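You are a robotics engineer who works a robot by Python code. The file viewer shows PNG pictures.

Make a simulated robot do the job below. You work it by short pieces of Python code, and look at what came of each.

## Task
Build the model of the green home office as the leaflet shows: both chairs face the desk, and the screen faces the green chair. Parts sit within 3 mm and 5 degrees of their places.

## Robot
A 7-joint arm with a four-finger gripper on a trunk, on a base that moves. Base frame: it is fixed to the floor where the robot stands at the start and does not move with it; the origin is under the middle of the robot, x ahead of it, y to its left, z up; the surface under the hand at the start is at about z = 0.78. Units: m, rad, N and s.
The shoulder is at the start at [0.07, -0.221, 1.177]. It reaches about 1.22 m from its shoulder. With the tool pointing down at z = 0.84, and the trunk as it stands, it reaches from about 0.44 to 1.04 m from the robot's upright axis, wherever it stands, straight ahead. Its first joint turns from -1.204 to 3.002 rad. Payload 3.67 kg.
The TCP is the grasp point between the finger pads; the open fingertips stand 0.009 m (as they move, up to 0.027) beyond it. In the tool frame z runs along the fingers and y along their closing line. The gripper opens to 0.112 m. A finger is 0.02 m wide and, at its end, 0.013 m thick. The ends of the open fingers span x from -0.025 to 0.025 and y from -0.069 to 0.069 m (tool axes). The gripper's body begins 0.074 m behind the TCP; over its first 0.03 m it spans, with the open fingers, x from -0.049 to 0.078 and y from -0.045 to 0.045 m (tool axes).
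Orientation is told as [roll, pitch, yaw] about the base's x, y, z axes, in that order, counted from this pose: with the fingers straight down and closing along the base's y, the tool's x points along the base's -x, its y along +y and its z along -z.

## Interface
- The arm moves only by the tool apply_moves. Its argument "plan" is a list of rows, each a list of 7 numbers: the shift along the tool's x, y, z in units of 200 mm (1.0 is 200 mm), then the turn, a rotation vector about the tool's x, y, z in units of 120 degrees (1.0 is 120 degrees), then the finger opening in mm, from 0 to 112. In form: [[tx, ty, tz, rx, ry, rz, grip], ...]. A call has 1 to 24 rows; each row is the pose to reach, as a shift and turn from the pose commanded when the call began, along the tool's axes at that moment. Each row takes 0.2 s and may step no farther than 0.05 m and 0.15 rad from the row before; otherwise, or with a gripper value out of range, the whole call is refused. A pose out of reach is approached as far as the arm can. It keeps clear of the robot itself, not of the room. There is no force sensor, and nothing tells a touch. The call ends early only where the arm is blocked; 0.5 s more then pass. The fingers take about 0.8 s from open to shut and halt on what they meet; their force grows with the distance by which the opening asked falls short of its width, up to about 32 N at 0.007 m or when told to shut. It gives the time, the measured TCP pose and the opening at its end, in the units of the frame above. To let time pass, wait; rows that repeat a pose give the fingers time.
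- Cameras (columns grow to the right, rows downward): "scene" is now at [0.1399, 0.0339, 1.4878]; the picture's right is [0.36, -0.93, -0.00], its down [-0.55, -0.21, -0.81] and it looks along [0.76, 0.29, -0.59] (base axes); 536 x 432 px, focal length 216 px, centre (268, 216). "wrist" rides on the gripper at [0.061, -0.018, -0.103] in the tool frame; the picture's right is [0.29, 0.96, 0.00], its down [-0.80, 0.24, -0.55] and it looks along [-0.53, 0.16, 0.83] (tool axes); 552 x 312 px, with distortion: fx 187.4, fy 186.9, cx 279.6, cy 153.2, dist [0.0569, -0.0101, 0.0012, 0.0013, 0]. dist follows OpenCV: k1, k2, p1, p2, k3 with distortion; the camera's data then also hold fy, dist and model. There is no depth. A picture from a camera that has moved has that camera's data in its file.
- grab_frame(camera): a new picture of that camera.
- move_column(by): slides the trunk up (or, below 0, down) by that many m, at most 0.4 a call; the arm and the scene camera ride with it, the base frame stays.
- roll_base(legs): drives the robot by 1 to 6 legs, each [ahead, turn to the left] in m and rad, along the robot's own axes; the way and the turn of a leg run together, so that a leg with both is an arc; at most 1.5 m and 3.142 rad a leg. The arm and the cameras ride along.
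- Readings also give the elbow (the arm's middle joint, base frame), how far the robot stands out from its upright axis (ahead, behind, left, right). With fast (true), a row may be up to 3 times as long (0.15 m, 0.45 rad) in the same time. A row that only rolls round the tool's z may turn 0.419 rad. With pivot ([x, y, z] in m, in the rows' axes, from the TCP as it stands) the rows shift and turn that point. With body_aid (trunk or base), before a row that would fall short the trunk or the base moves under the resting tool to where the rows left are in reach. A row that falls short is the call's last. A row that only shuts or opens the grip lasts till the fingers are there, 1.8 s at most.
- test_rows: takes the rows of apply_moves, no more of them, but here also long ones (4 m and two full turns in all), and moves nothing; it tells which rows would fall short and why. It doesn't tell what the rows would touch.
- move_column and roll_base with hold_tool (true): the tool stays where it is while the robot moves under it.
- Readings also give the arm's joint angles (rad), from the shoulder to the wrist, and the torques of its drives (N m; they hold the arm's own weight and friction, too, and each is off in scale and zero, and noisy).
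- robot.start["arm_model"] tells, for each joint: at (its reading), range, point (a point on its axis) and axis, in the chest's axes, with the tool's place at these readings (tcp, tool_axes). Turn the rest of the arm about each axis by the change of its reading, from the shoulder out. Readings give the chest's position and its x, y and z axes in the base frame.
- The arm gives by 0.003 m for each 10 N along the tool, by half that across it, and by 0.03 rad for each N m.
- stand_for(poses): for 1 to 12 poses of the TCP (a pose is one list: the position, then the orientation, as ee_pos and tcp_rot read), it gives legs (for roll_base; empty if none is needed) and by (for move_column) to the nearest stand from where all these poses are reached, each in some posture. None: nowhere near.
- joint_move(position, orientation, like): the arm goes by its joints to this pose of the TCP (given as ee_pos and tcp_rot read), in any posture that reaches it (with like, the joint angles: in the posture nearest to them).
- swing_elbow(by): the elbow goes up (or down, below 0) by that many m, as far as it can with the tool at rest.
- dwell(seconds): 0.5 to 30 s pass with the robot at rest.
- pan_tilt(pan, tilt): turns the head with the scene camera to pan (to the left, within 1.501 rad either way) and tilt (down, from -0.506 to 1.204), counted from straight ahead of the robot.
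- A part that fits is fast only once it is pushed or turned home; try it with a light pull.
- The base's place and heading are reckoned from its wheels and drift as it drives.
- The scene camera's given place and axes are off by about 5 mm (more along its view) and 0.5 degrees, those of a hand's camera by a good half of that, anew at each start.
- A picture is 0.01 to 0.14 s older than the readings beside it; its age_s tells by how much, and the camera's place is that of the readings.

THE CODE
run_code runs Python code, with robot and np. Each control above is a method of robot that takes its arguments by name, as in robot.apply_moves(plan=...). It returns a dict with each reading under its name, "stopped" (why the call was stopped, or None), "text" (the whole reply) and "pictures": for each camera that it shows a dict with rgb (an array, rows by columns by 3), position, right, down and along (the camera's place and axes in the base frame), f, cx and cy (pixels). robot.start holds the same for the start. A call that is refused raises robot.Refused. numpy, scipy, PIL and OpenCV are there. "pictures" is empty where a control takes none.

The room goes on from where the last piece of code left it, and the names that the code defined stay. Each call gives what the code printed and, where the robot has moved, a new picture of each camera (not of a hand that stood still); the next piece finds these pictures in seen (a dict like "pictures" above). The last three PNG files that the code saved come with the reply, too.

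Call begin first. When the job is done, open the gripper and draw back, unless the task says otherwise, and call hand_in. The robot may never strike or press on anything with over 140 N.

Request:
begin()

```text
The code runs in /workdir/runs/start0.
time: 0.0
ee_pos: [0.636, 0.0199, 1.1136]
tcp_rot: [0.0, -0.001, 0.0]
gripper_width: 0.1121
joint angles: [2.686, 0.0, 0.503, 1.92, -0.29, -0.838, 0.656]
joint torques: [33.47, 6.73, 3.99, -14.11, 0.27, 0.25, 0.03]
elbow: [0.3273, -0.2024, 1.6308]
trunk travel left (down, up): [-0.625, 0.215]
robot x, y, heading: [-0.002, 0.0014, -0.0]
stands out: [0.705, 0.28, 0.3, 0.3]
chest position: [0.0001, -0.0002, 1.1767]
chest axes: [[1.0, 0.0, -0.0002], [0.0, 1.0, 0.0002], [0.0002, -0.0002, 1.0]]
head pan, tilt: [0.365, 0.63]
at 0 s; pictures: scene, wrist
```

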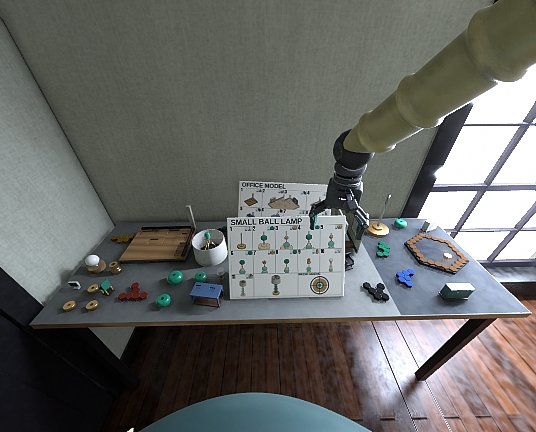

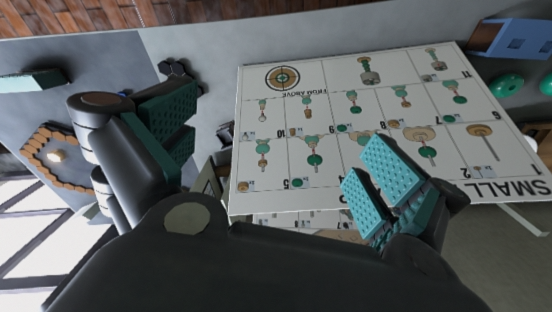

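```python
from PIL import Image
import cv2
s=robot.start
for k,v in s.items():
    if k not in('pictures','text'): print(k,v)
for c,p in s['pictures'].items():
    print(c,{k:v for k,v in p.items() if k!='rgb'})
def up(rgb,name,k=3,box=None):
    im=Image.fromarray(rgb)
    if box: im=im.crop(box)
    im=im.resize((int(im.width*k),int(im.height*k)),Image.LANCZOS); im.save(name)
up(s['pictures']['scene']['rgb'],'a.png',5,(20,170,290,340))
up(s['pictures']['scene']['rgb'],'b.png',5,(220,170,536,340))
up(s['pictures']['wrist']['rgb'],'c.png',2.5)
```

```text
stopped None
time 0.0
ee_pos [0.636, 0.0199, 1.1136]
tcp_rot [0.0, -0.001, 0.0]
gripper_width 0.1121
joint angles [2.686, 0.0, 0.503, 1.92, -0.29, -0.838, 0.656]
joint torques [33.47, 6.73, 3.99, -14.11, 0.27, 0.25, 0.03]
elbow [0.3273, -0.2024, 1.6308]
trunk travel left (down, up) [-0.625, 0.215]
robot x, y, heading [-0.002, 0.0014, -0.0]
stands out [0.705, 0.28, 0.3, 0.3]
chest position [0.0001, -0.0002, 1.1767]
chest axes [[1.0, 0.0, -0.0002], [0.0, 1.0, 0.0002], [0.0002, -0.0002, 1.0]]
head pan, tilt [0.365, 0.63]
arm_model {'at': [2.68571, 0.00035, 0.50318, 1.91969, -0.29042, -0.83723, 0.65572], 'range': [[-1.15192, 2.96706], [-0.40143, 2.56563], [-2.56563, 2.56563], [0.03491, 2.51327], [-2.86234, 2.86234], [-2.00713, 2.00713], [-3.00197, 3.00197]], 'point': [[0.0698, -0.136, 0.0001], [0.0698, -0.2213, 0.0001], [0.1385, -0.2213, 0.1402], [0.3275, -0.2037, 0.453], [0.4429, -0.1281, 0.3762], [0.635, 0.0198, 0.1577], [0.6351, 0.0198, 0.1027]], 'axis': [[0.0, -1.0, 0.0002], [0.8979, -0.0001, -0.4401], [0.4401, -0.0002, 0.8979], [-0.4329, 0.8761, 0.2124], [0.5888, 0.4532, -0.6693], [0.6102, -0.7923, 0.0004], [0.0005, -0.0001, -1.0]], 'slides': [False, False, False, False, False, False, False], 'tcp': [0.6352, 0.0198, -0.0638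], 'tool_axes': [[-1.0, -0.0005, -0.0005], [-0.0005, 1.0, -0.0001], [0.0005, -0.0001, -1.0]]}
scene {'position': array([0.1399, 0.0339, 1.4878]), 'right': array([ 3.560e-01, -9.345e-01, -2.000e-04]), 'down': array([-0.5505, -0.2095, -0.8081]), 'along': array([ 0.7551,  0.2878, -0.589 ]), 'f': 216.0, 'cx': 268.0, 'cy': 216.0, 'age_s': 0.09}
wrist {'position': array([0.5736, 0.0023, 1.2155]), 'right': array([-2.885e-01,  9.575e-01,  4.000e-04]), 'down': array([0.797 , 0.2399, 0.5545]), 'along': array([ 0.5307,  0.1602, -0.8322]), 'f': 187.4, 'cx': 279.6, 'cy': 153.2, 'fy': 186.9, 'dist': array([ 0.0569, -0.0101,  0.0012,  0.0013,  0.    ]), 'model': 'radial', 'age_s': 0.071}
at 0 s; pictures: a.png, b.png, c.png
```

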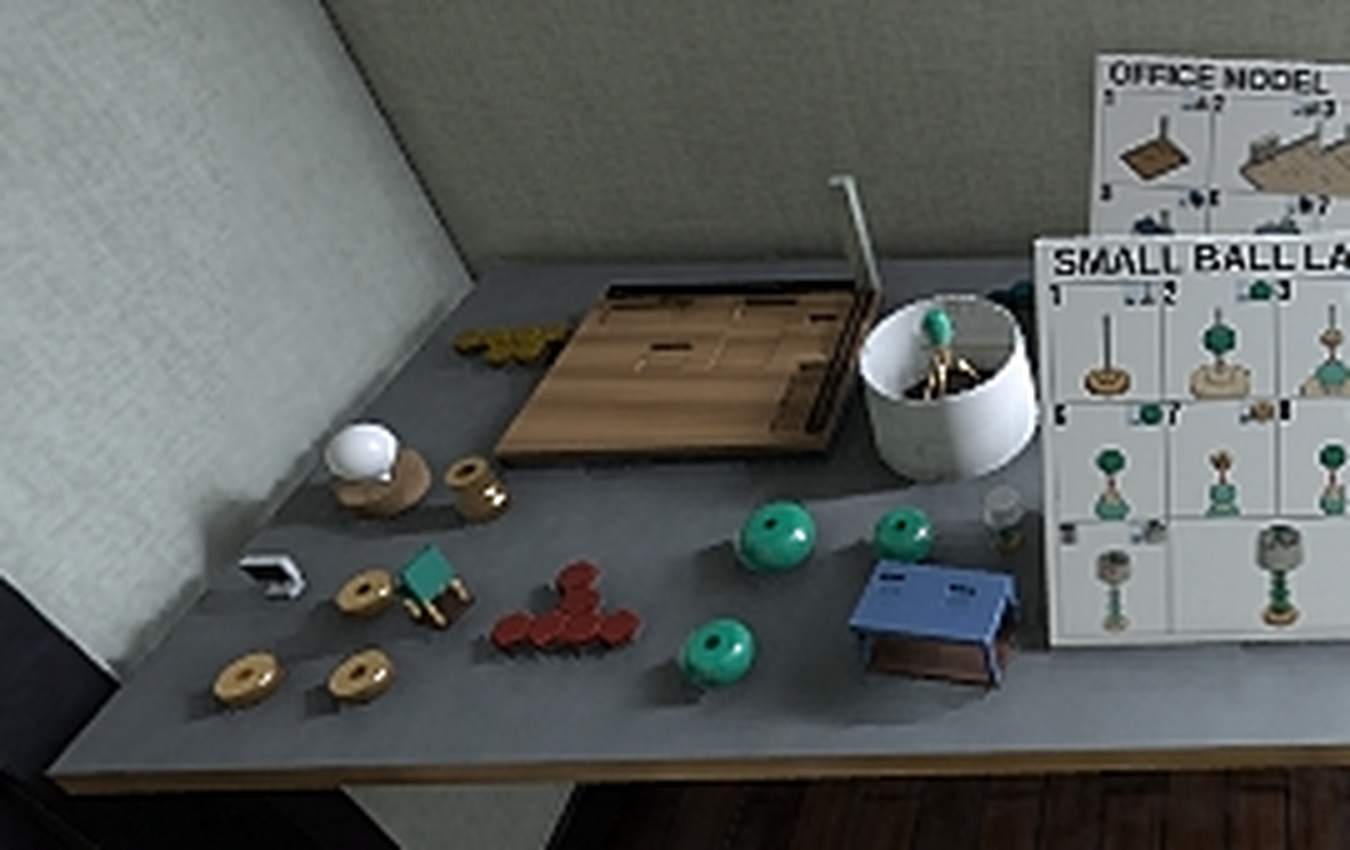

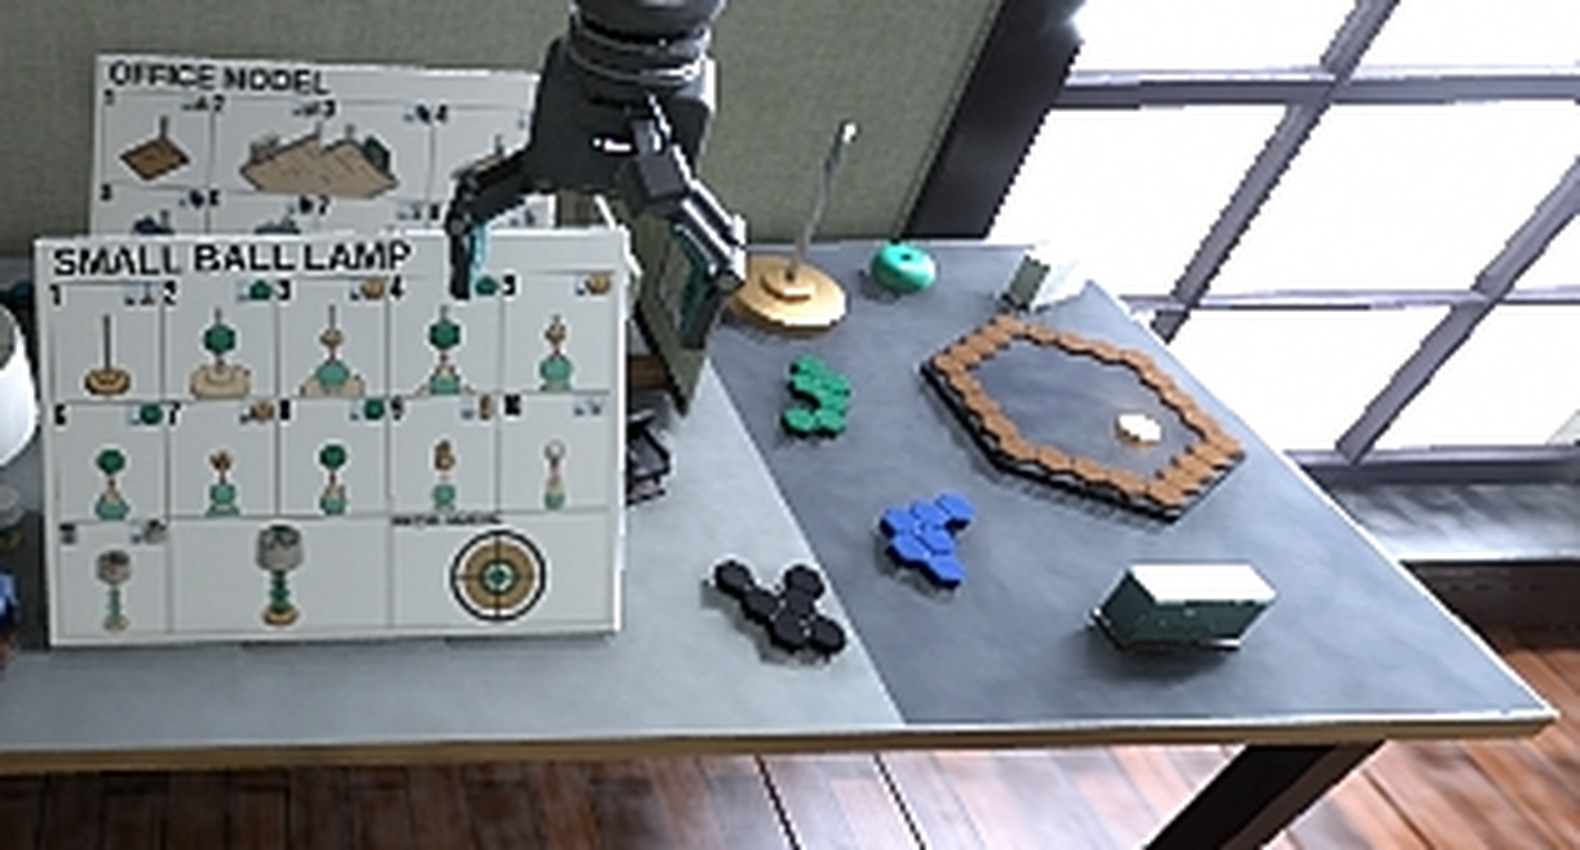

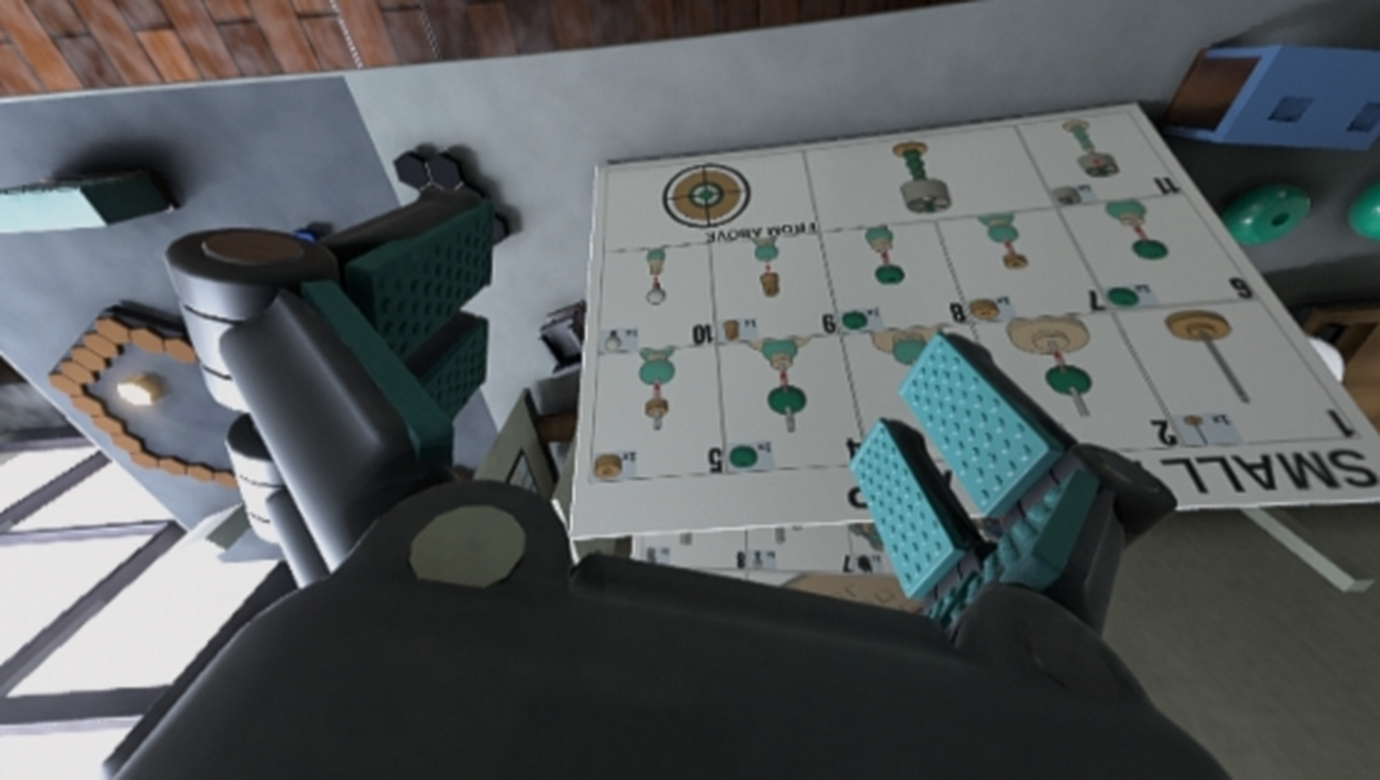

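```python
src = r'''
import numpy as np, cv2, pickle
from PIL import Image, ImageDraw
from scipy.spatial.transform import Rotation as Rot
R0=np.diag([-1.,1,-1])
def rpy2R(r): return Rot.from_euler('xyz',r).as_matrix()@R0
def R2rpy(R): return Rot.from_matrix(R@R0).as_euler('xyz')
def unit(v):
    v=np.array(v,float); return v/np.linalg.norm(v)
def Kd(p):
    K=np.array([[p['f'],0,p['cx']],[0,p.get('fy',p['f']),p['cy']],[0,0,1.]])
    d=np.array(p.get('dist',np.zeros(5)),float)
    return K,d
def camR(p):
    M=np.array([p['right'],p['down'],p['along']],float).T
    u,_,vt=np.linalg.svd(M); return u@vt
def ray(p,uv):
    K,d=Kd(p)
    uv=np.array(uv,float).reshape(-1,1,2)
    n=cv2.undistortPointsIter(uv,K,d,None,None,(3,50,1e-9)).reshape(-1,2)
    r=np.c_[n,np.ones(len(n))]@camR(p).T
    return r/np.linalg.norm(r,axis=1,keepdims=True)
def hit(p,uv,z):
    r=ray(p,uv); o=np.array(p['position'])
    t=(z-o[2])/r[:,2]
    P=o+r*t[:,None]
    return P[0] if np.ndim(uv)==1 else P
def proj(p,P):
    K,d=Kd(p); P1=np.array(P,float).reshape(-1,3)
    c=(P1-np.array(p['position']))@camR(p)
    x=c[:,0]/c[:,2];y=c[:,1]/c[:,2];r2=x*x+y*y
    k=1+d[0]*r2+d[1]*r2*r2+d[4]*r2**3
    xd=x*k+2*d[2]*x*y+d[3]*(r2+2*x*x); yd=y*k+d[2]*(r2+2*y*y)+2*d[3]*x*y
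    uv=np.c_[K[0,0]*xd+K[0,2],K[1,1]*yd+K[1,2]]
    return uv[0] if np.ndim(P)==1 else uv
def tri(obs):
    A=np.zeros((3,3));b=np.zeros(3)
    for p,uv in obs:
        r=ray(p,uv)[0];M=np.eye(3)-np.outer(r,r);A+=M;b+=M@np.array(p['position'])
    P=np.linalg.solve(A,b)
    return P,[np.round(proj(p,P)-np.array(uv),1) for p,uv in obs]
def up(rgb,name,k=3,box=None,rot=0,gam=1.0,grid=0):
    if isinstance(rgb,dict): rgb=rgb['rgb']
    if gam!=1: rgb=(255*(rgb/255.)**gam).astype(np.uint8)
    im=Image.fromarray(rgb)
    if box is None: box=(0,0,im.width,im.height)
    im=im.crop(box)
    im=im.resize((int(im.width*k),int(im.height*k)),Image.BICUBIC)
    if grid:
        d=ImageDraw.Draw(im)
        for x in range(-(-box[0]//grid)*grid,box[2],grid):
            X=(x-box[0]+.5)*k; d.line([(X,0),(X,8)],fill=(255,255,0)); d.text((X+2,8),str(x),fill=(255,255,0))
            for y in range(-(-box[1]//grid)*grid,box[3],grid):
                Y=(y-box[1]+.5)*k; d.ellipse([X-1,Y-1,X+1,Y+1],fill=(255,0,255))
        for y in range(-(-box[1]//grid)*grid,box[3],grid):
            Y=(y-box[1]+.5)*k; d.line([(0,Y),(8,Y)],fill=(255,255,0)); d.text((10,Y-5),str(y),fill=(255,255,0))
    if rot: im=im.rotate(rot,expand=True)
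    im.save(name)
'''
open('helpers.py','w').write(src); exec(src)
np.set_printoptions(precision=4,suppress=True)
S0=robot.start['pictures']['scene']
for n,uv in dict(tFL=(30,325),tFR=(531,313),tBL=(115,222),tBR=(431,219),baseFL=(120,261),baseFR=(186,261),baseBL=(142,229),baseBR=(195,229),desk=(206,302),chair=(107,293),screen=(75,289),cab=(456,297),blackchair=(348,268),wall=(357,251),book=(425,230),leafL=(230,299),leafR=(344,297),shade=(210,259)).items():
    print(n,hit(S0,uv,0.78))
```

```text
tFL [0.2003 0.8945 0.78  ]
tFR [ 0.8396 -0.6679  0.78  ]
tBL [0.7045 1.1268 0.78  ]
tBR [ 1.3378 -0.4616  0.78  ]
baseFL [0.5105 0.8606 0.78  ]
baseFR [0.6122 0.5937 0.78  ]
baseBL [0.7109 0.9446 0.78  ]
baseBR [0.8078 0.69   0.78  ]
desk [0.477  0.4012 0.78  ]
chair [0.3768 0.7681 0.78  ]
screen [0.346  0.8978 0.78  ]
cab [ 0.8209 -0.4453  0.78  ]
blackchair [ 0.8213 -0.0643  0.78  ]
wall [ 0.9387 -0.0951  0.78  ]
book [ 1.2191 -0.4129  0.78  ]
leafL [0.5184 0.3264 0.78  ]
leafR [ 0.6746 -0.061   0.78  ]
shade [0.659  0.5031 0.78  ]
at 0 s; pictures: none, as the robot has not moved
```

```python
W0=robot.start['pictures']['wrist']
print(tri([(S0,(345,215.5)),(W0,(228,215))]))
print(tri([(S0,(343.5,296.5)),(W0,(238.5,66))]))
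print(tri([(S0,(230,299)),(W0,(454,41))]))
r=robot.move_column(by=0.2)
print(r['text'])
r=robot.pan_tilt(pan=0.39,tilt=0.75)
```

```text
(array([ 0.7898, -0.0012,  1.0548]), [array([0.6, 0.4]), array([1.4, 0.9])])
(array([ 0.6593, -0.0569,  0.8022]), [array([0.2, 0. ]), array([0.4, 0.1])])
(array([0.5083, 0.3184, 0.7982]), [array([0.1, 0.1]), array([0.2, 0.2])])
time: 3.0
ee_pos: [0.6361, 0.0189, 1.3124]
tcp_rot: [0.0, -0.001, 0.0]
gripper_width: 0.1121
joint angles: [2.686, 0.002, 0.504, 1.918, -0.291, -0.84, 0.656]
joint torques: [33.25, 7.23, 4.42, -13.87, 0.5, 0.22, -0.12]
elbow: [0.3263, -0.2051, 1.8277]
trunk travel left (down, up): [-0.825, 0.015]
robot x, y, heading: [-0.002, 0.0014, -0.0]
stands out: [0.706, 0.28, 0.3, 0.3]
chest position: [-0.0007, -0.0009, 1.3751]
chest axes: [[1.0, 0.0, -0.0002], [0.0, 1.0, 0.0004], [0.0002, -0.0004, 1.0]]
head pan, tilt: [0.365, 0.63]
at 4 s; pictures: scene, wrist
```

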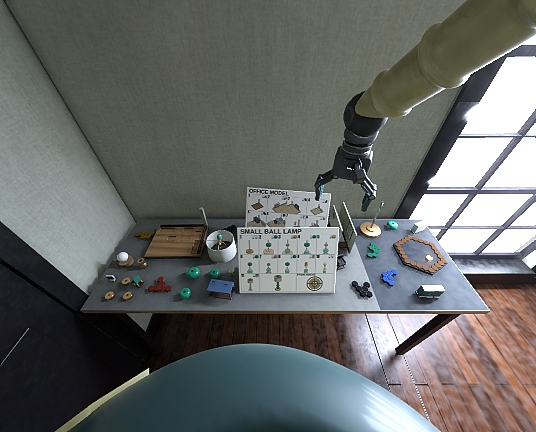

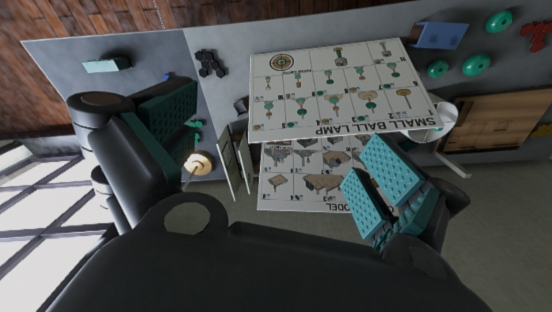

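```python
S1=seen['scene'];W1=seen['wrist']
print(tri([(S0,(239,181)),(S1,(247,186.5))]))
print(tri([(W1,(257,210)),(S1,(330.5,193))]))
print(tri([(W1,(248,141)),(S1,(338,228)),(S0,(345,215.5)),(W0,(228,215))]))
up(S1,'a.png',6,(220,170,400,310),grid=20)
up(W1,'b.png',5,(170,90,450,230),rot=180)
src2=r'''
ST={}
def note(r):
    ST['r']=r; ST['p']=np.array(r['ee_pos'],float); ST['R']=rpy2R(r['tcp_rot']); ST['w']=r['gripper_width']
    return r
def sync(r=None):
    if r is not None: note(r)
    ST['cp']=ST['p'].copy(); ST['cR']=ST['R'].copy()
def rows_to(wps,grip,step=0.04,astep=0.12):
    p0,Ra=ST['cp'],ST['cR']; out=[]
    for p,R in wps:
        rv=Rot.from_matrix(Ra.T@R).as_rotvec()
        n=max(1,int(np.ceil(max(np.linalg.norm(p-p0)/step,np.linalg.norm(rv)/astep)-1e-9)))
        for i in range(1,n+1):
            out.append((p0+(p-p0)*i/n,Ra@Rot.from_rotvec(rv*i/n).as_matrix()))
        p0,Ra=p,R
    return out
def rel(ps,grip):
    return [list(ST['cR'].T@(p-ST['cp'])/0.2)+list(Rot.from_matrix(ST['cR'].T@R).as_rotvec()/np.radians(120))+[float(grip)] for p,R in ps]
def path(wps,grip=None,step=0.04,astep=0.12,quiet=False,hold=0,**kw):
    if grip is None: grip=ST['g']
    wps=[(np.array(p,float) if p is not None else ST['cp'].copy(),R if R is not None else ST['cR'].copy()) for p,R in wps]
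    ps=rows_to(wps,grip,step,astep); ps+= [ps[-1]]*hold
    while ps:
        n=min(len(ps),24)
        while n>1 and max(np.linalg.norm(Rot.from_matrix(ST['cR'].T@R).as_rotvec()) for _,R in ps[:n])>2.6: n-=1
        ch,ps=ps[:n],ps[n:]
        r=note(robot.apply_moves(plan=rel(ch,grip),**kw)); ST['g']=grip
        ST['cp'],ST['cR']=ch[-1][0].copy(),ch[-1][1].copy()
        if r['stopped'] or np.linalg.norm(ST['p']-ST['cp'])>0.012:
            print('!!! STOP/short:',r['stopped'],ST['p'],ST['cp']); print(r['text']); sync(); raise RuntimeError('stopped')
    if not quiet: rep()
    return r
def rep():
    r=ST['r']
    print('t',r['time'],'p',ST['p'],'err mm',np.round((ST['p']-ST['cp'])*1000,1),'rpy',r['tcp_rot'],'rerr',np.round(Rot.from_matrix(ST['R']@ST['cR'].T).as_rotvec(),3),'w',ST['w'],'q',r['joint angles'])
def go(p=None,R=None,grip=None,**kw): return path([(p,R)],grip,**kw)
def test(wps):
    wps=[(np.array(p,float),R) for p,R in wps]
    ps=rows_to(wps,0,step=0.15,astep=0.5)[:24]
    r=robot.test_rows(plan=rel(ps,ST['g'])); print(r['text'] if isinstance(r,dict) else r); return r
def grab(c='wrist'):
    r=robot.grab_frame(camera=c); p=r['pictures'][c]; p['tp']=ST['p'].copy(); p['tR']=ST['R'].copy(); return p
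CP=np.array([0.061,-0.018,-0.103])
'''
open('helpers2.py','w').write(src2); exec(src2)
sync(r); ST['g']=112
CR=rpy2R(robot.start['tcp_rot']).T@camR(W0); print(CR, rpy2R(robot.start['tcp_rot']).T@(W0['position']-np.array(robot.start['ee_pos'])))
print(r['text'])
```

```text
(array([0.9452, 0.485 , 1.025 ]), [array([ 0.2, -0. ]), array([-0.2,  0. ])])
(array([1.0505, 0.0724, 1.0249]), [array([0.4, 0.7]), array([0.2, 0.4])])
(array([ 0.7962, -0.0016,  1.05  ]), [array([1.9, 0.5]), array([1. , 0.2]), array([0.6, 0.5]), array([1.2, 0.9])])
[[ 0.2885 -0.7975 -0.5299]
 [ 0.9575  0.2399  0.1602]
 [-0.0007 -0.5536  0.8328]] [ 0.0623 -0.0176 -0.102 ]
time: 4.1
ee_pos: [0.636, 0.0191, 1.3127]
tcp_rot: [0.0, -0.001, 0.0]
gripper_width: 0.1121
joint angles: [2.686, 0.002, 0.504, 1.918, -0.291, -0.841, 0.656]
joint torques: [33.55, 5.79, 3.17, -13.69, 0.32, 0.29, 0.01]
elbow: [0.3268, -0.206, 1.8279]
trunk travel left (down, up): [-0.825, 0.015]
robot x, y, heading: [-0.002, 0.0014, -0.0]
stands out: [0.706, 0.28, 0.3, 0.3]
chest position: [-0.0008, -0.0007, 1.3751]
chest axes: [[1.0, 0.0, -0.0001], [0.0, 1.0, 0.0002], [0.0001, -0.0002, 1.0]]
head pan, tilt: [0.389, 0.75]
at 4 s; pictures: a.png, b.png
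```

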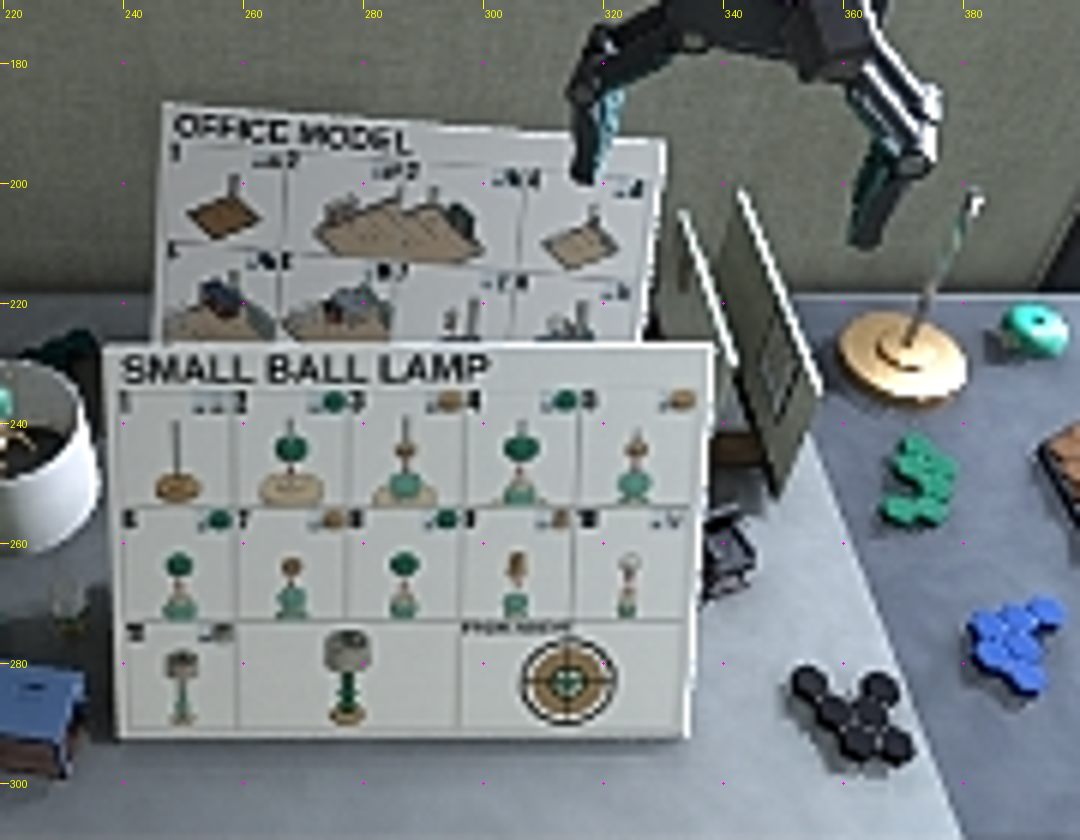

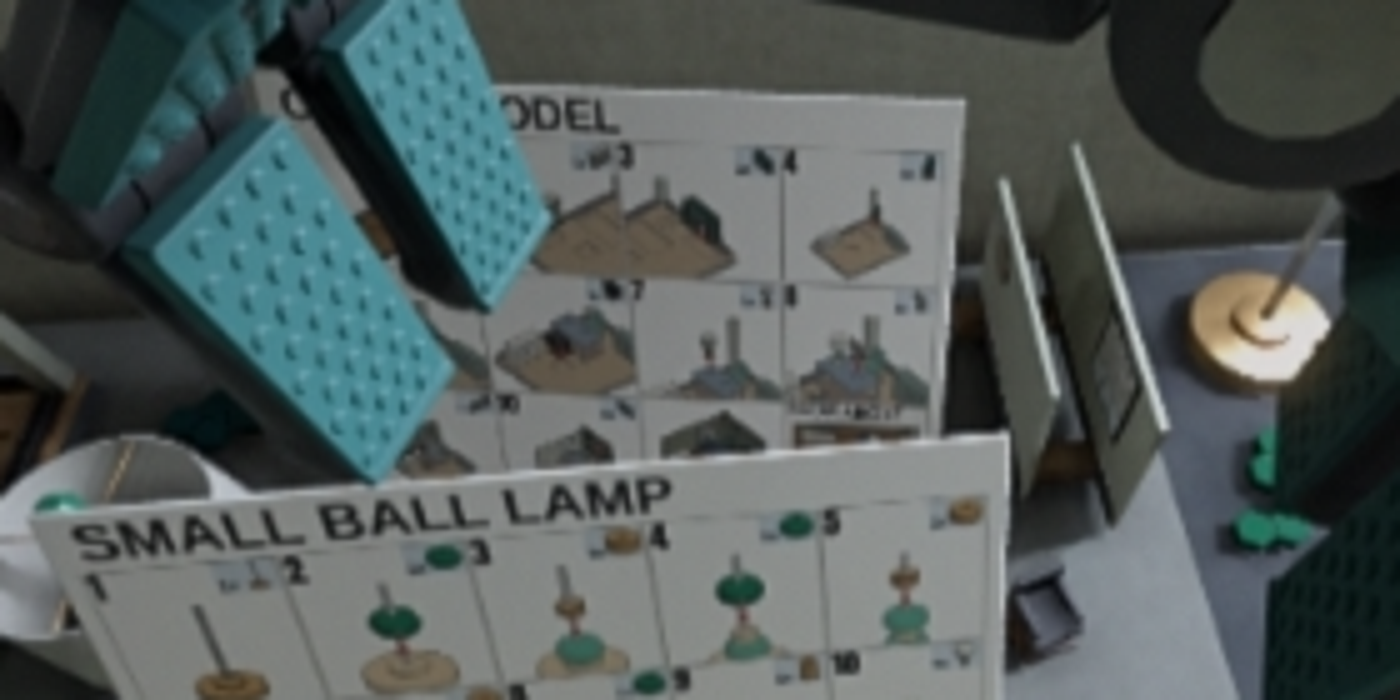

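```python
def Rz(a): return Rot.from_euler('z',a).as_matrix()
def Ry(a): return Rot.from_euler('y',a).as_matrix()
def Rx(a): return Rot.from_euler('x',a).as_matrix()
def campose(c,psi,tau):
    R=Rz(psi)@Ry(-tau)@Rz(-0.293)@R0
    return np.array(c)-R@CP,R
p,R=campose([0.78,0.225,1.15],0.25,np.radians(15)); print(p)
test([(p+[0,0,0.12],R),(p,R)])
path([(p+[0,0,0.12],R),(p,R)])
L1=grab()
up(L1,'a.png',3,rot=180,gam=0.8)
```

```text
[0.8654 0.2464 1.067 ]
every row is in reach
t 7.0 p [0.8637 0.2495 1.0665] err mm [-1.7  3.1 -0.5] rpy [0.08, -0.247, -0.057] rerr [ 0.003  0.003 -0.004] w 0.1121 q [2.005, -0.311, 0.543, 1.176, -0.693, -0.686, 1.019]
at 7 s; pictures: scene, wrist, a.png
```

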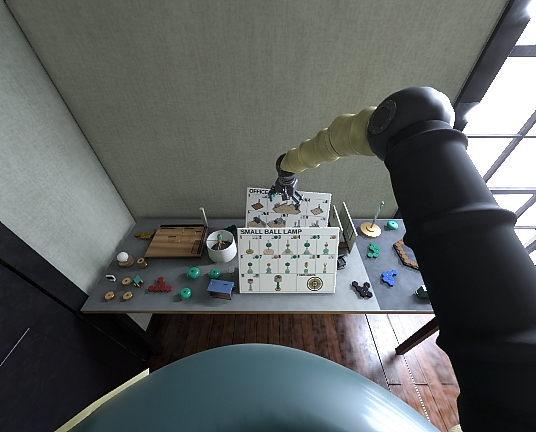

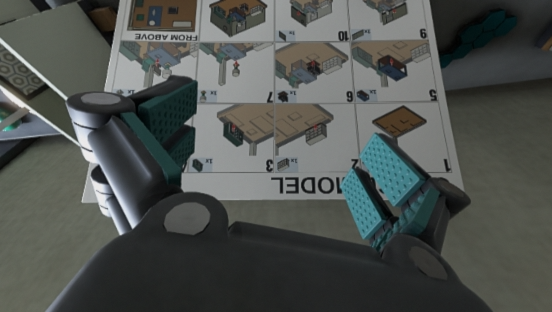

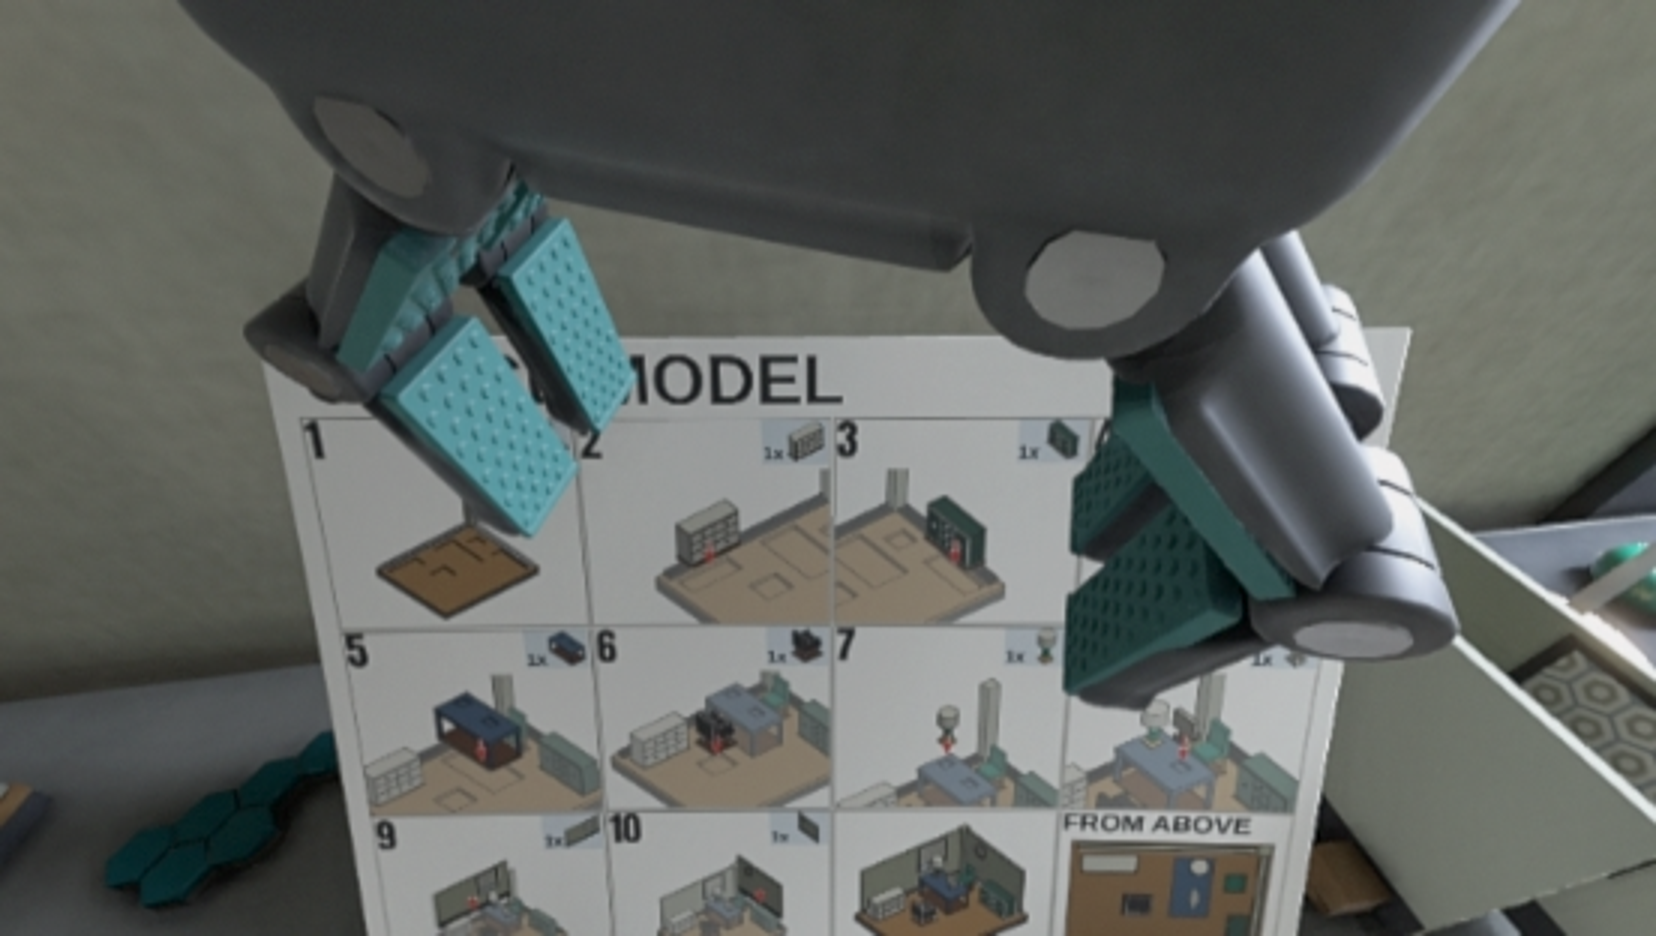

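```python
p,R=campose([0.80,0.23,1.07],0.25,np.radians(0)); print(p)
go(p,R)
L2=grab()
up(L2,'a.png',3,gam=0.8,grid=20)
up(L1,'b.png',3,gam=0.8,grid=20)
```

```text
[0.8617 0.2454 0.967 ]
t 8.2 p [0.8595 0.2464 0.9652] err mm [-2.2  1.  -1.8] rpy [-0.001, 0.0, -0.047] rerr [-0.001  0.    -0.004] w 0.1121 q [1.74, -0.325, 0.571, 0.873, -0.627, -0.983, 0.845]
at 8 s; pictures: scene, wrist, a.png, b.png
```

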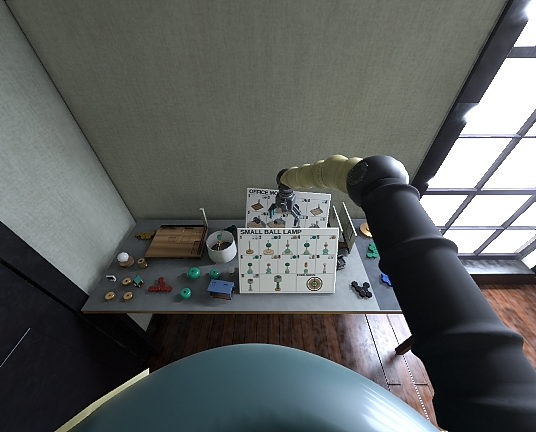

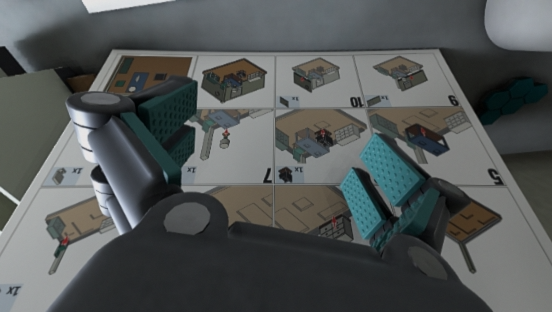

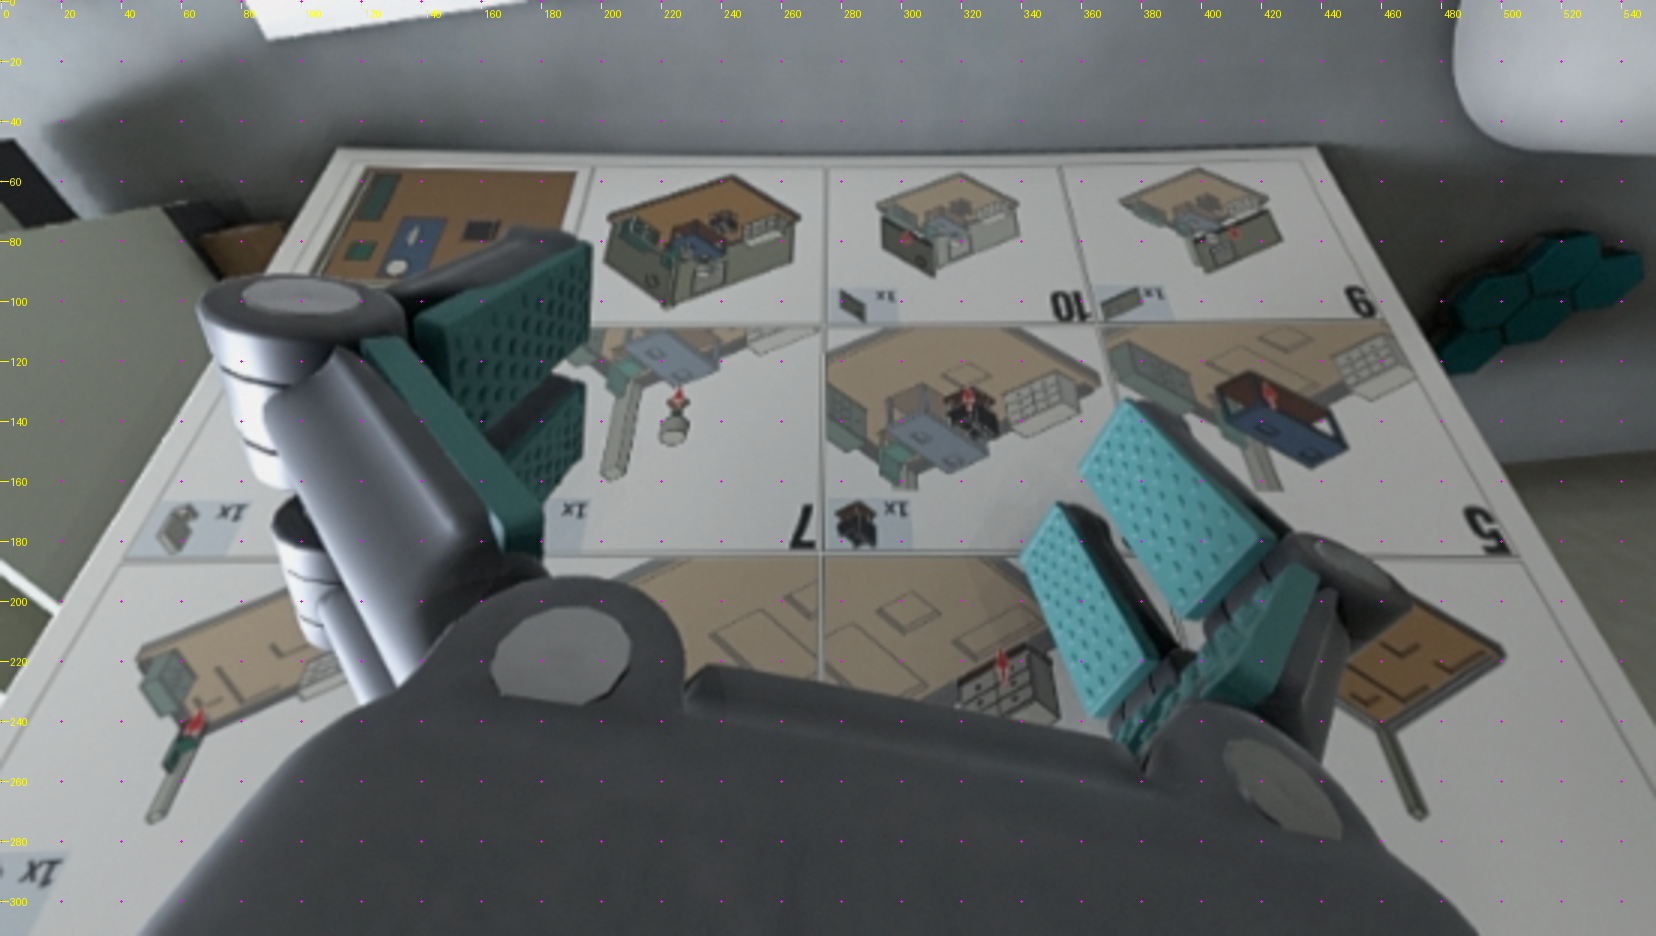

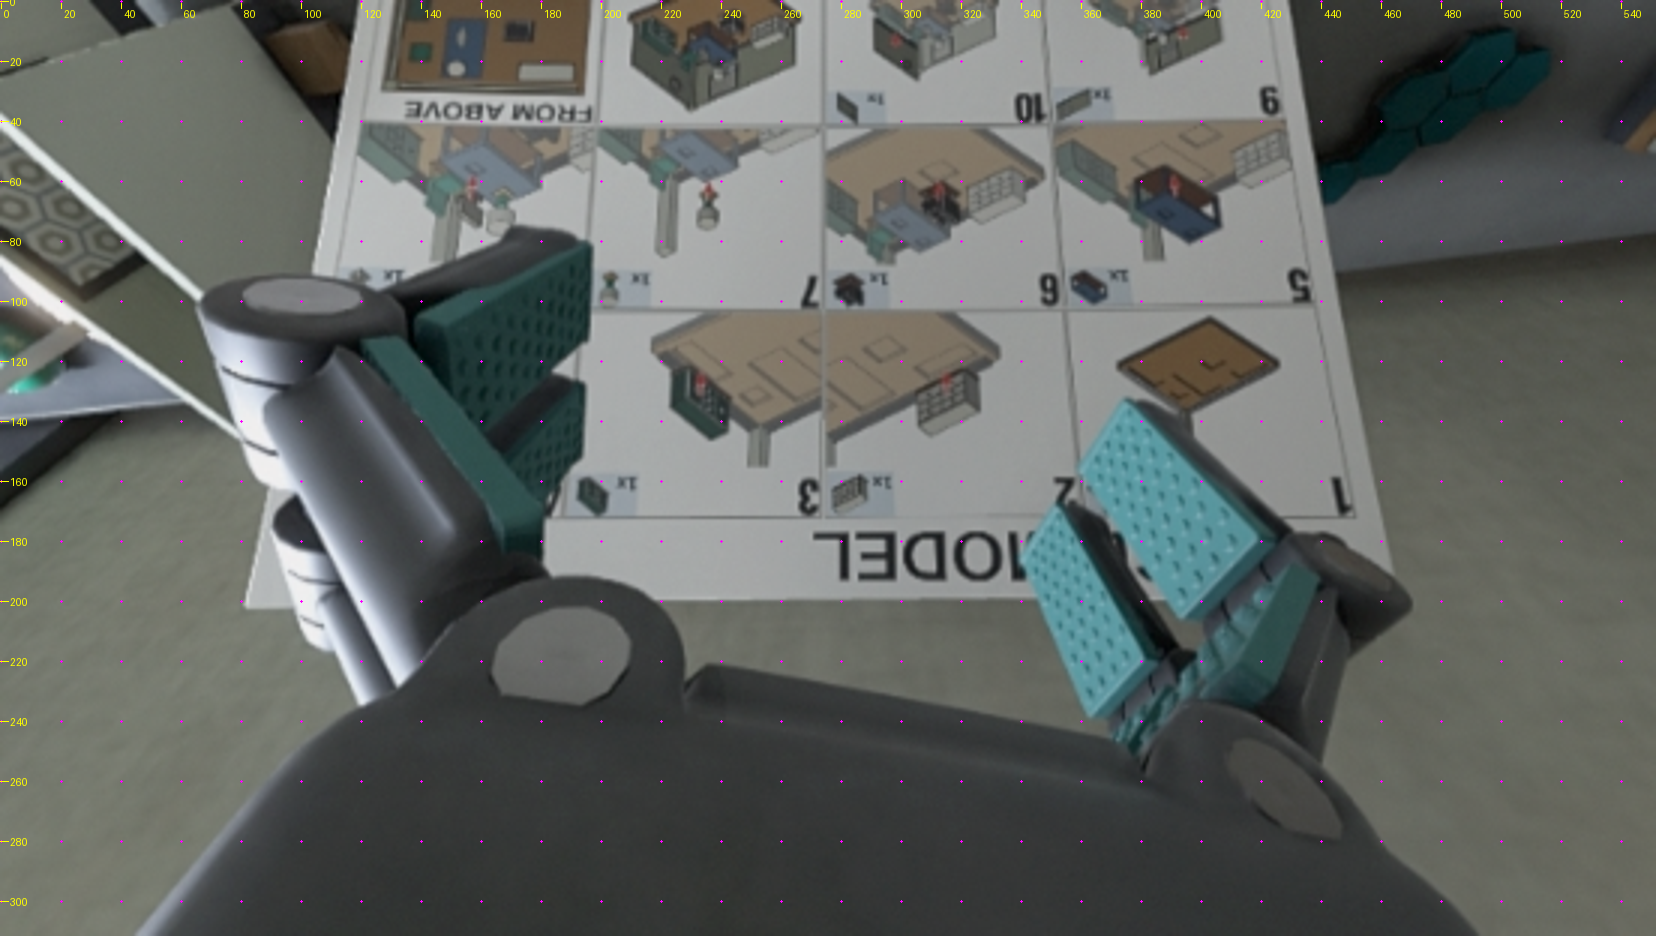

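```python
pts=[tri([(L1,a),(L2,b)]) for a,b in [((274,41.5),(274.3,107.5)),((274.2,102.5),(273.6,184.3)),((350.3,40.3),(365,107)),((437.7,101.3),(506,185.5)),((354,102.3),(382,184.5))][:4]]
for x in pts: print(x)
P=np.array([x[0] for x in pts]+[[0.9452,0.485,1.025],[1.0505,0.0724,1.0249]])
c=P.mean(0); n=np.linalg.svd(P-c)[2][2]; n*=np.sign(n[2]); print(n,(P-c)@n)
def hitpl(p,uv,c,n):
    r=ray(p,uv)[0];o=np.array(p['position']); return o+r*((c-o)@n)/(r@n)
for uv in [(112,48.5),(438,48.5)]: print(hitpl(L2,uv,c,n))
ex=unit(np.cross([0,0,1],n)); ey=np.cross(n,ex); print(ex,ey)
LP=dict(c=pts[1][0],n=n,ex=ex,ey=ey)
def rect(p,o,ex,ey,xr,yr,res,gam=1.0):
    xs=np.arange(xr[0],xr[1],res);ys=np.arange(yr[1],yr[0],-res)
    X,Y=np.meshgrid(xs,ys);P=o+X[...,None]*ex+Y[...,None]*ey
    uv=proj(p,P.reshape(-1,3)).reshape(X.shape+(2,)).astype(np.float32)
    cc=(P-np.array(p['position']))@camR(p)
    uv[(cc[...,2]<0.01)|(np.hypot(cc[...,0],cc[...,1])>2.2*cc[...,2])]=-10
    im=cv2.remap(p['rgb'],uv[...,0],uv[...,1],cv2.INTER_CUBIC)
    if gam!=1: im=(255*(im/255.)**gam).astype(np.uint8)
    return im
Image.fromarray(rect(L2,LP['c'],ex,ey,(-.22,.22),(-.19,.13),0.0003,0.8)).save('a.png')
```

```text
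(array([0.8727, 0.2438, 0.858 ]), [array([1. , 0.2]), array([-1.2, -0.2])])
(array([0.91  , 0.2542, 0.9465]), [array([1.1, 0. ]), array([-1.5, -0.1])])
(array([0.843 , 0.3379, 0.874 ]), [array([-0. ,  0.1]), array([ 0. , -0.1])])
(array([0.8631, 0.4493, 0.9433]), [array([ 0.4, -0.4]), array([-0.5,  0.5])])
[-0.7379 -0.2052  0.6429] [-0.0126  0.0147  0.0004  0.0071 -0.0082 -0.0013]
[0.8687 0.0473 0.8103]
[0.7754 0.4117 0.8194]
[ 0.2679 -0.9635  0.    ] [0.6194 0.1722 0.7659]
at 8 s; pictures: a.png
```

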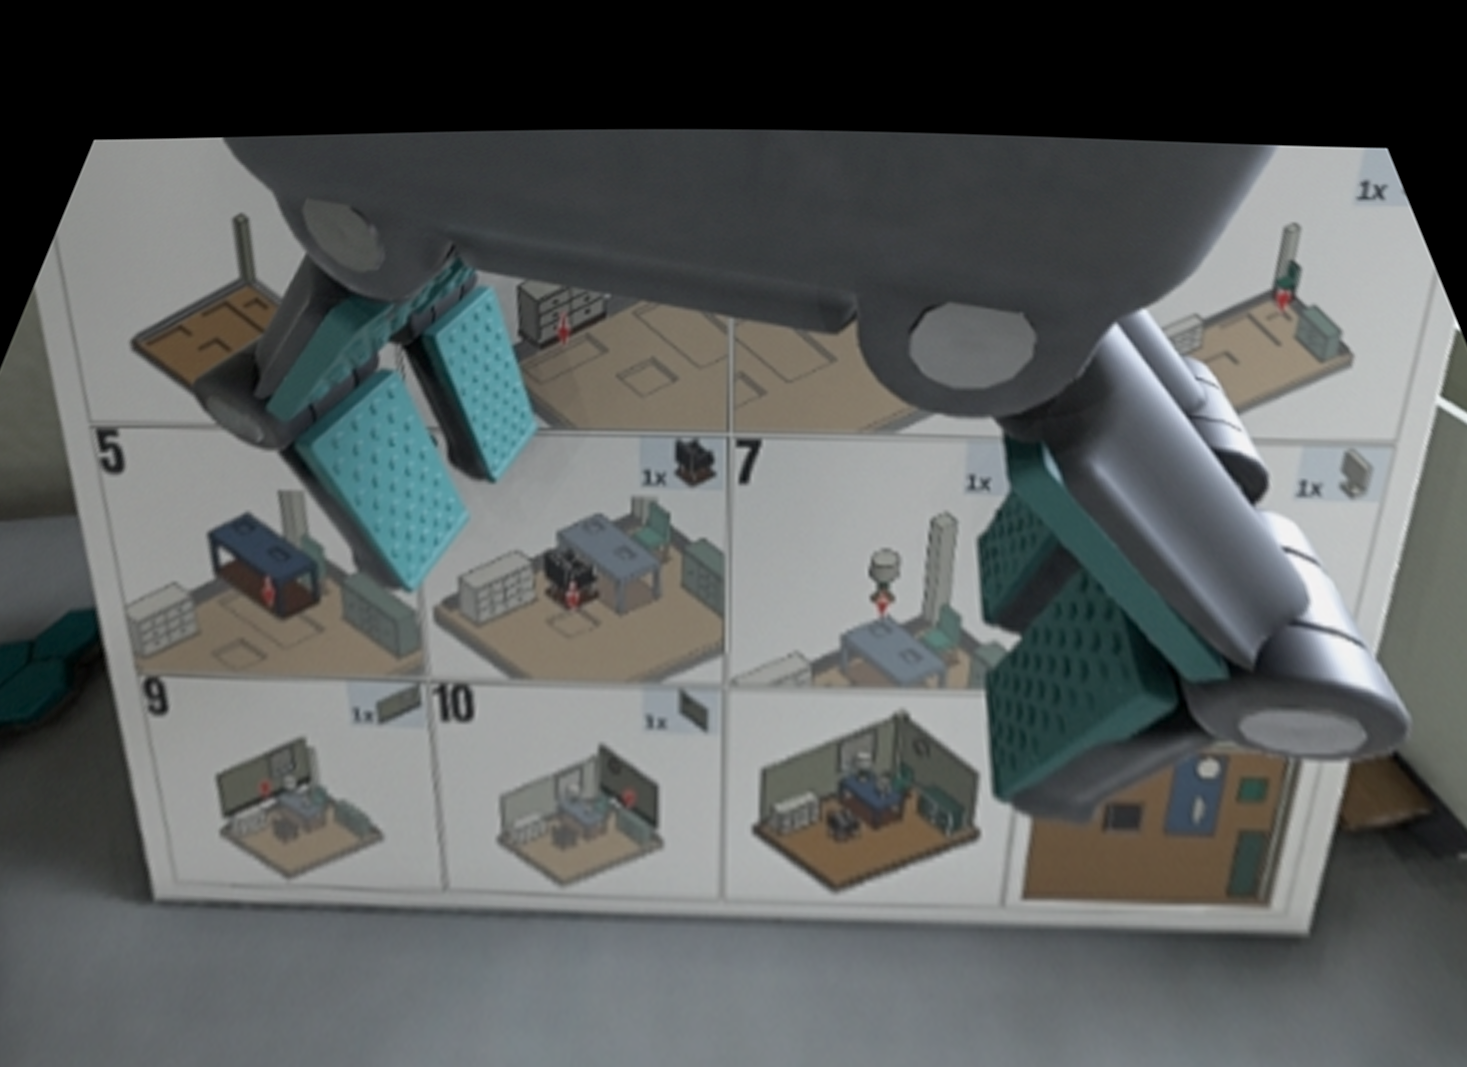

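```python
from scipy.optimize import least_squares
obs=[(L1,(0,-1),(274,41.5)),(L1,(0,0),(274.2,102.5)),(L1,(0,1),(273.7,172)),(L1,(-1,-1),(350.3,40.3)),(L1,(-1,0),(354,102.3)),(L1,(-2,0),(437.7,101.3)),(L1,(-2,1),(451,171.5)),(L1,(1,-1),(197.7,42)),
(L2,(0,-1),(274.3,107.5)),(L2,(0,0),(273.6,184.3)),(L2,(-1,-1),(365,107)),(L2,(-2,0),(506,185.5)),(L2,(2,0),(41,186)),(L2,(0,-2),(274.7,55.5)),(L2,(-1,-2),(353,54.5)),(L2,(1,-2),(197.5,55)),(L2,(-2,-1),(462,106))]
def fr(x):
    M=Rz(x[3])@Ry(x[4]); return x[:3],M@[0,-1,0],M@[0,0,1]
def res(x):
    o,ex,ey=fr(x)
    return np.concatenate([proj(p,o+ex*g[0]*x[5]+ey*g[1]*x[6])-uv for p,g,uv in obs])
f=least_squares(res,[.91,.25,.94,.25,.5,.1,.08]); print(f.x,np.abs(f.fun).max())
o,ex,ey=fr(f.x); LP=dict(c=o,ex=ex,ey=ey,n=np.cross(ex,ey),w=f.x[5],h=f.x[6]); print(LP)
Image.fromarray(rect(L2,LP['c'],ex,ey,(-.22,.22),(-.19,.13),0.0003,0.8)).save('a.png')
```

```text
[0.9146 0.2552 0.9409 0.2515 0.5328 0.1019 0.0883] 2.298480013658093
{'c': array([0.9146, 0.2552, 0.9409]), 'ex': array([ 0.2489, -0.9685,  0.    ]), 'ey': array([0.492 , 0.1264, 0.8614]), 'n': array([-0.8343, -0.2144,  0.508 ]), 'w': np.float64(0.10186411162863641), 'h': np.float64(0.08826353824181288)}
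at 8 s; pictures: a.png
```

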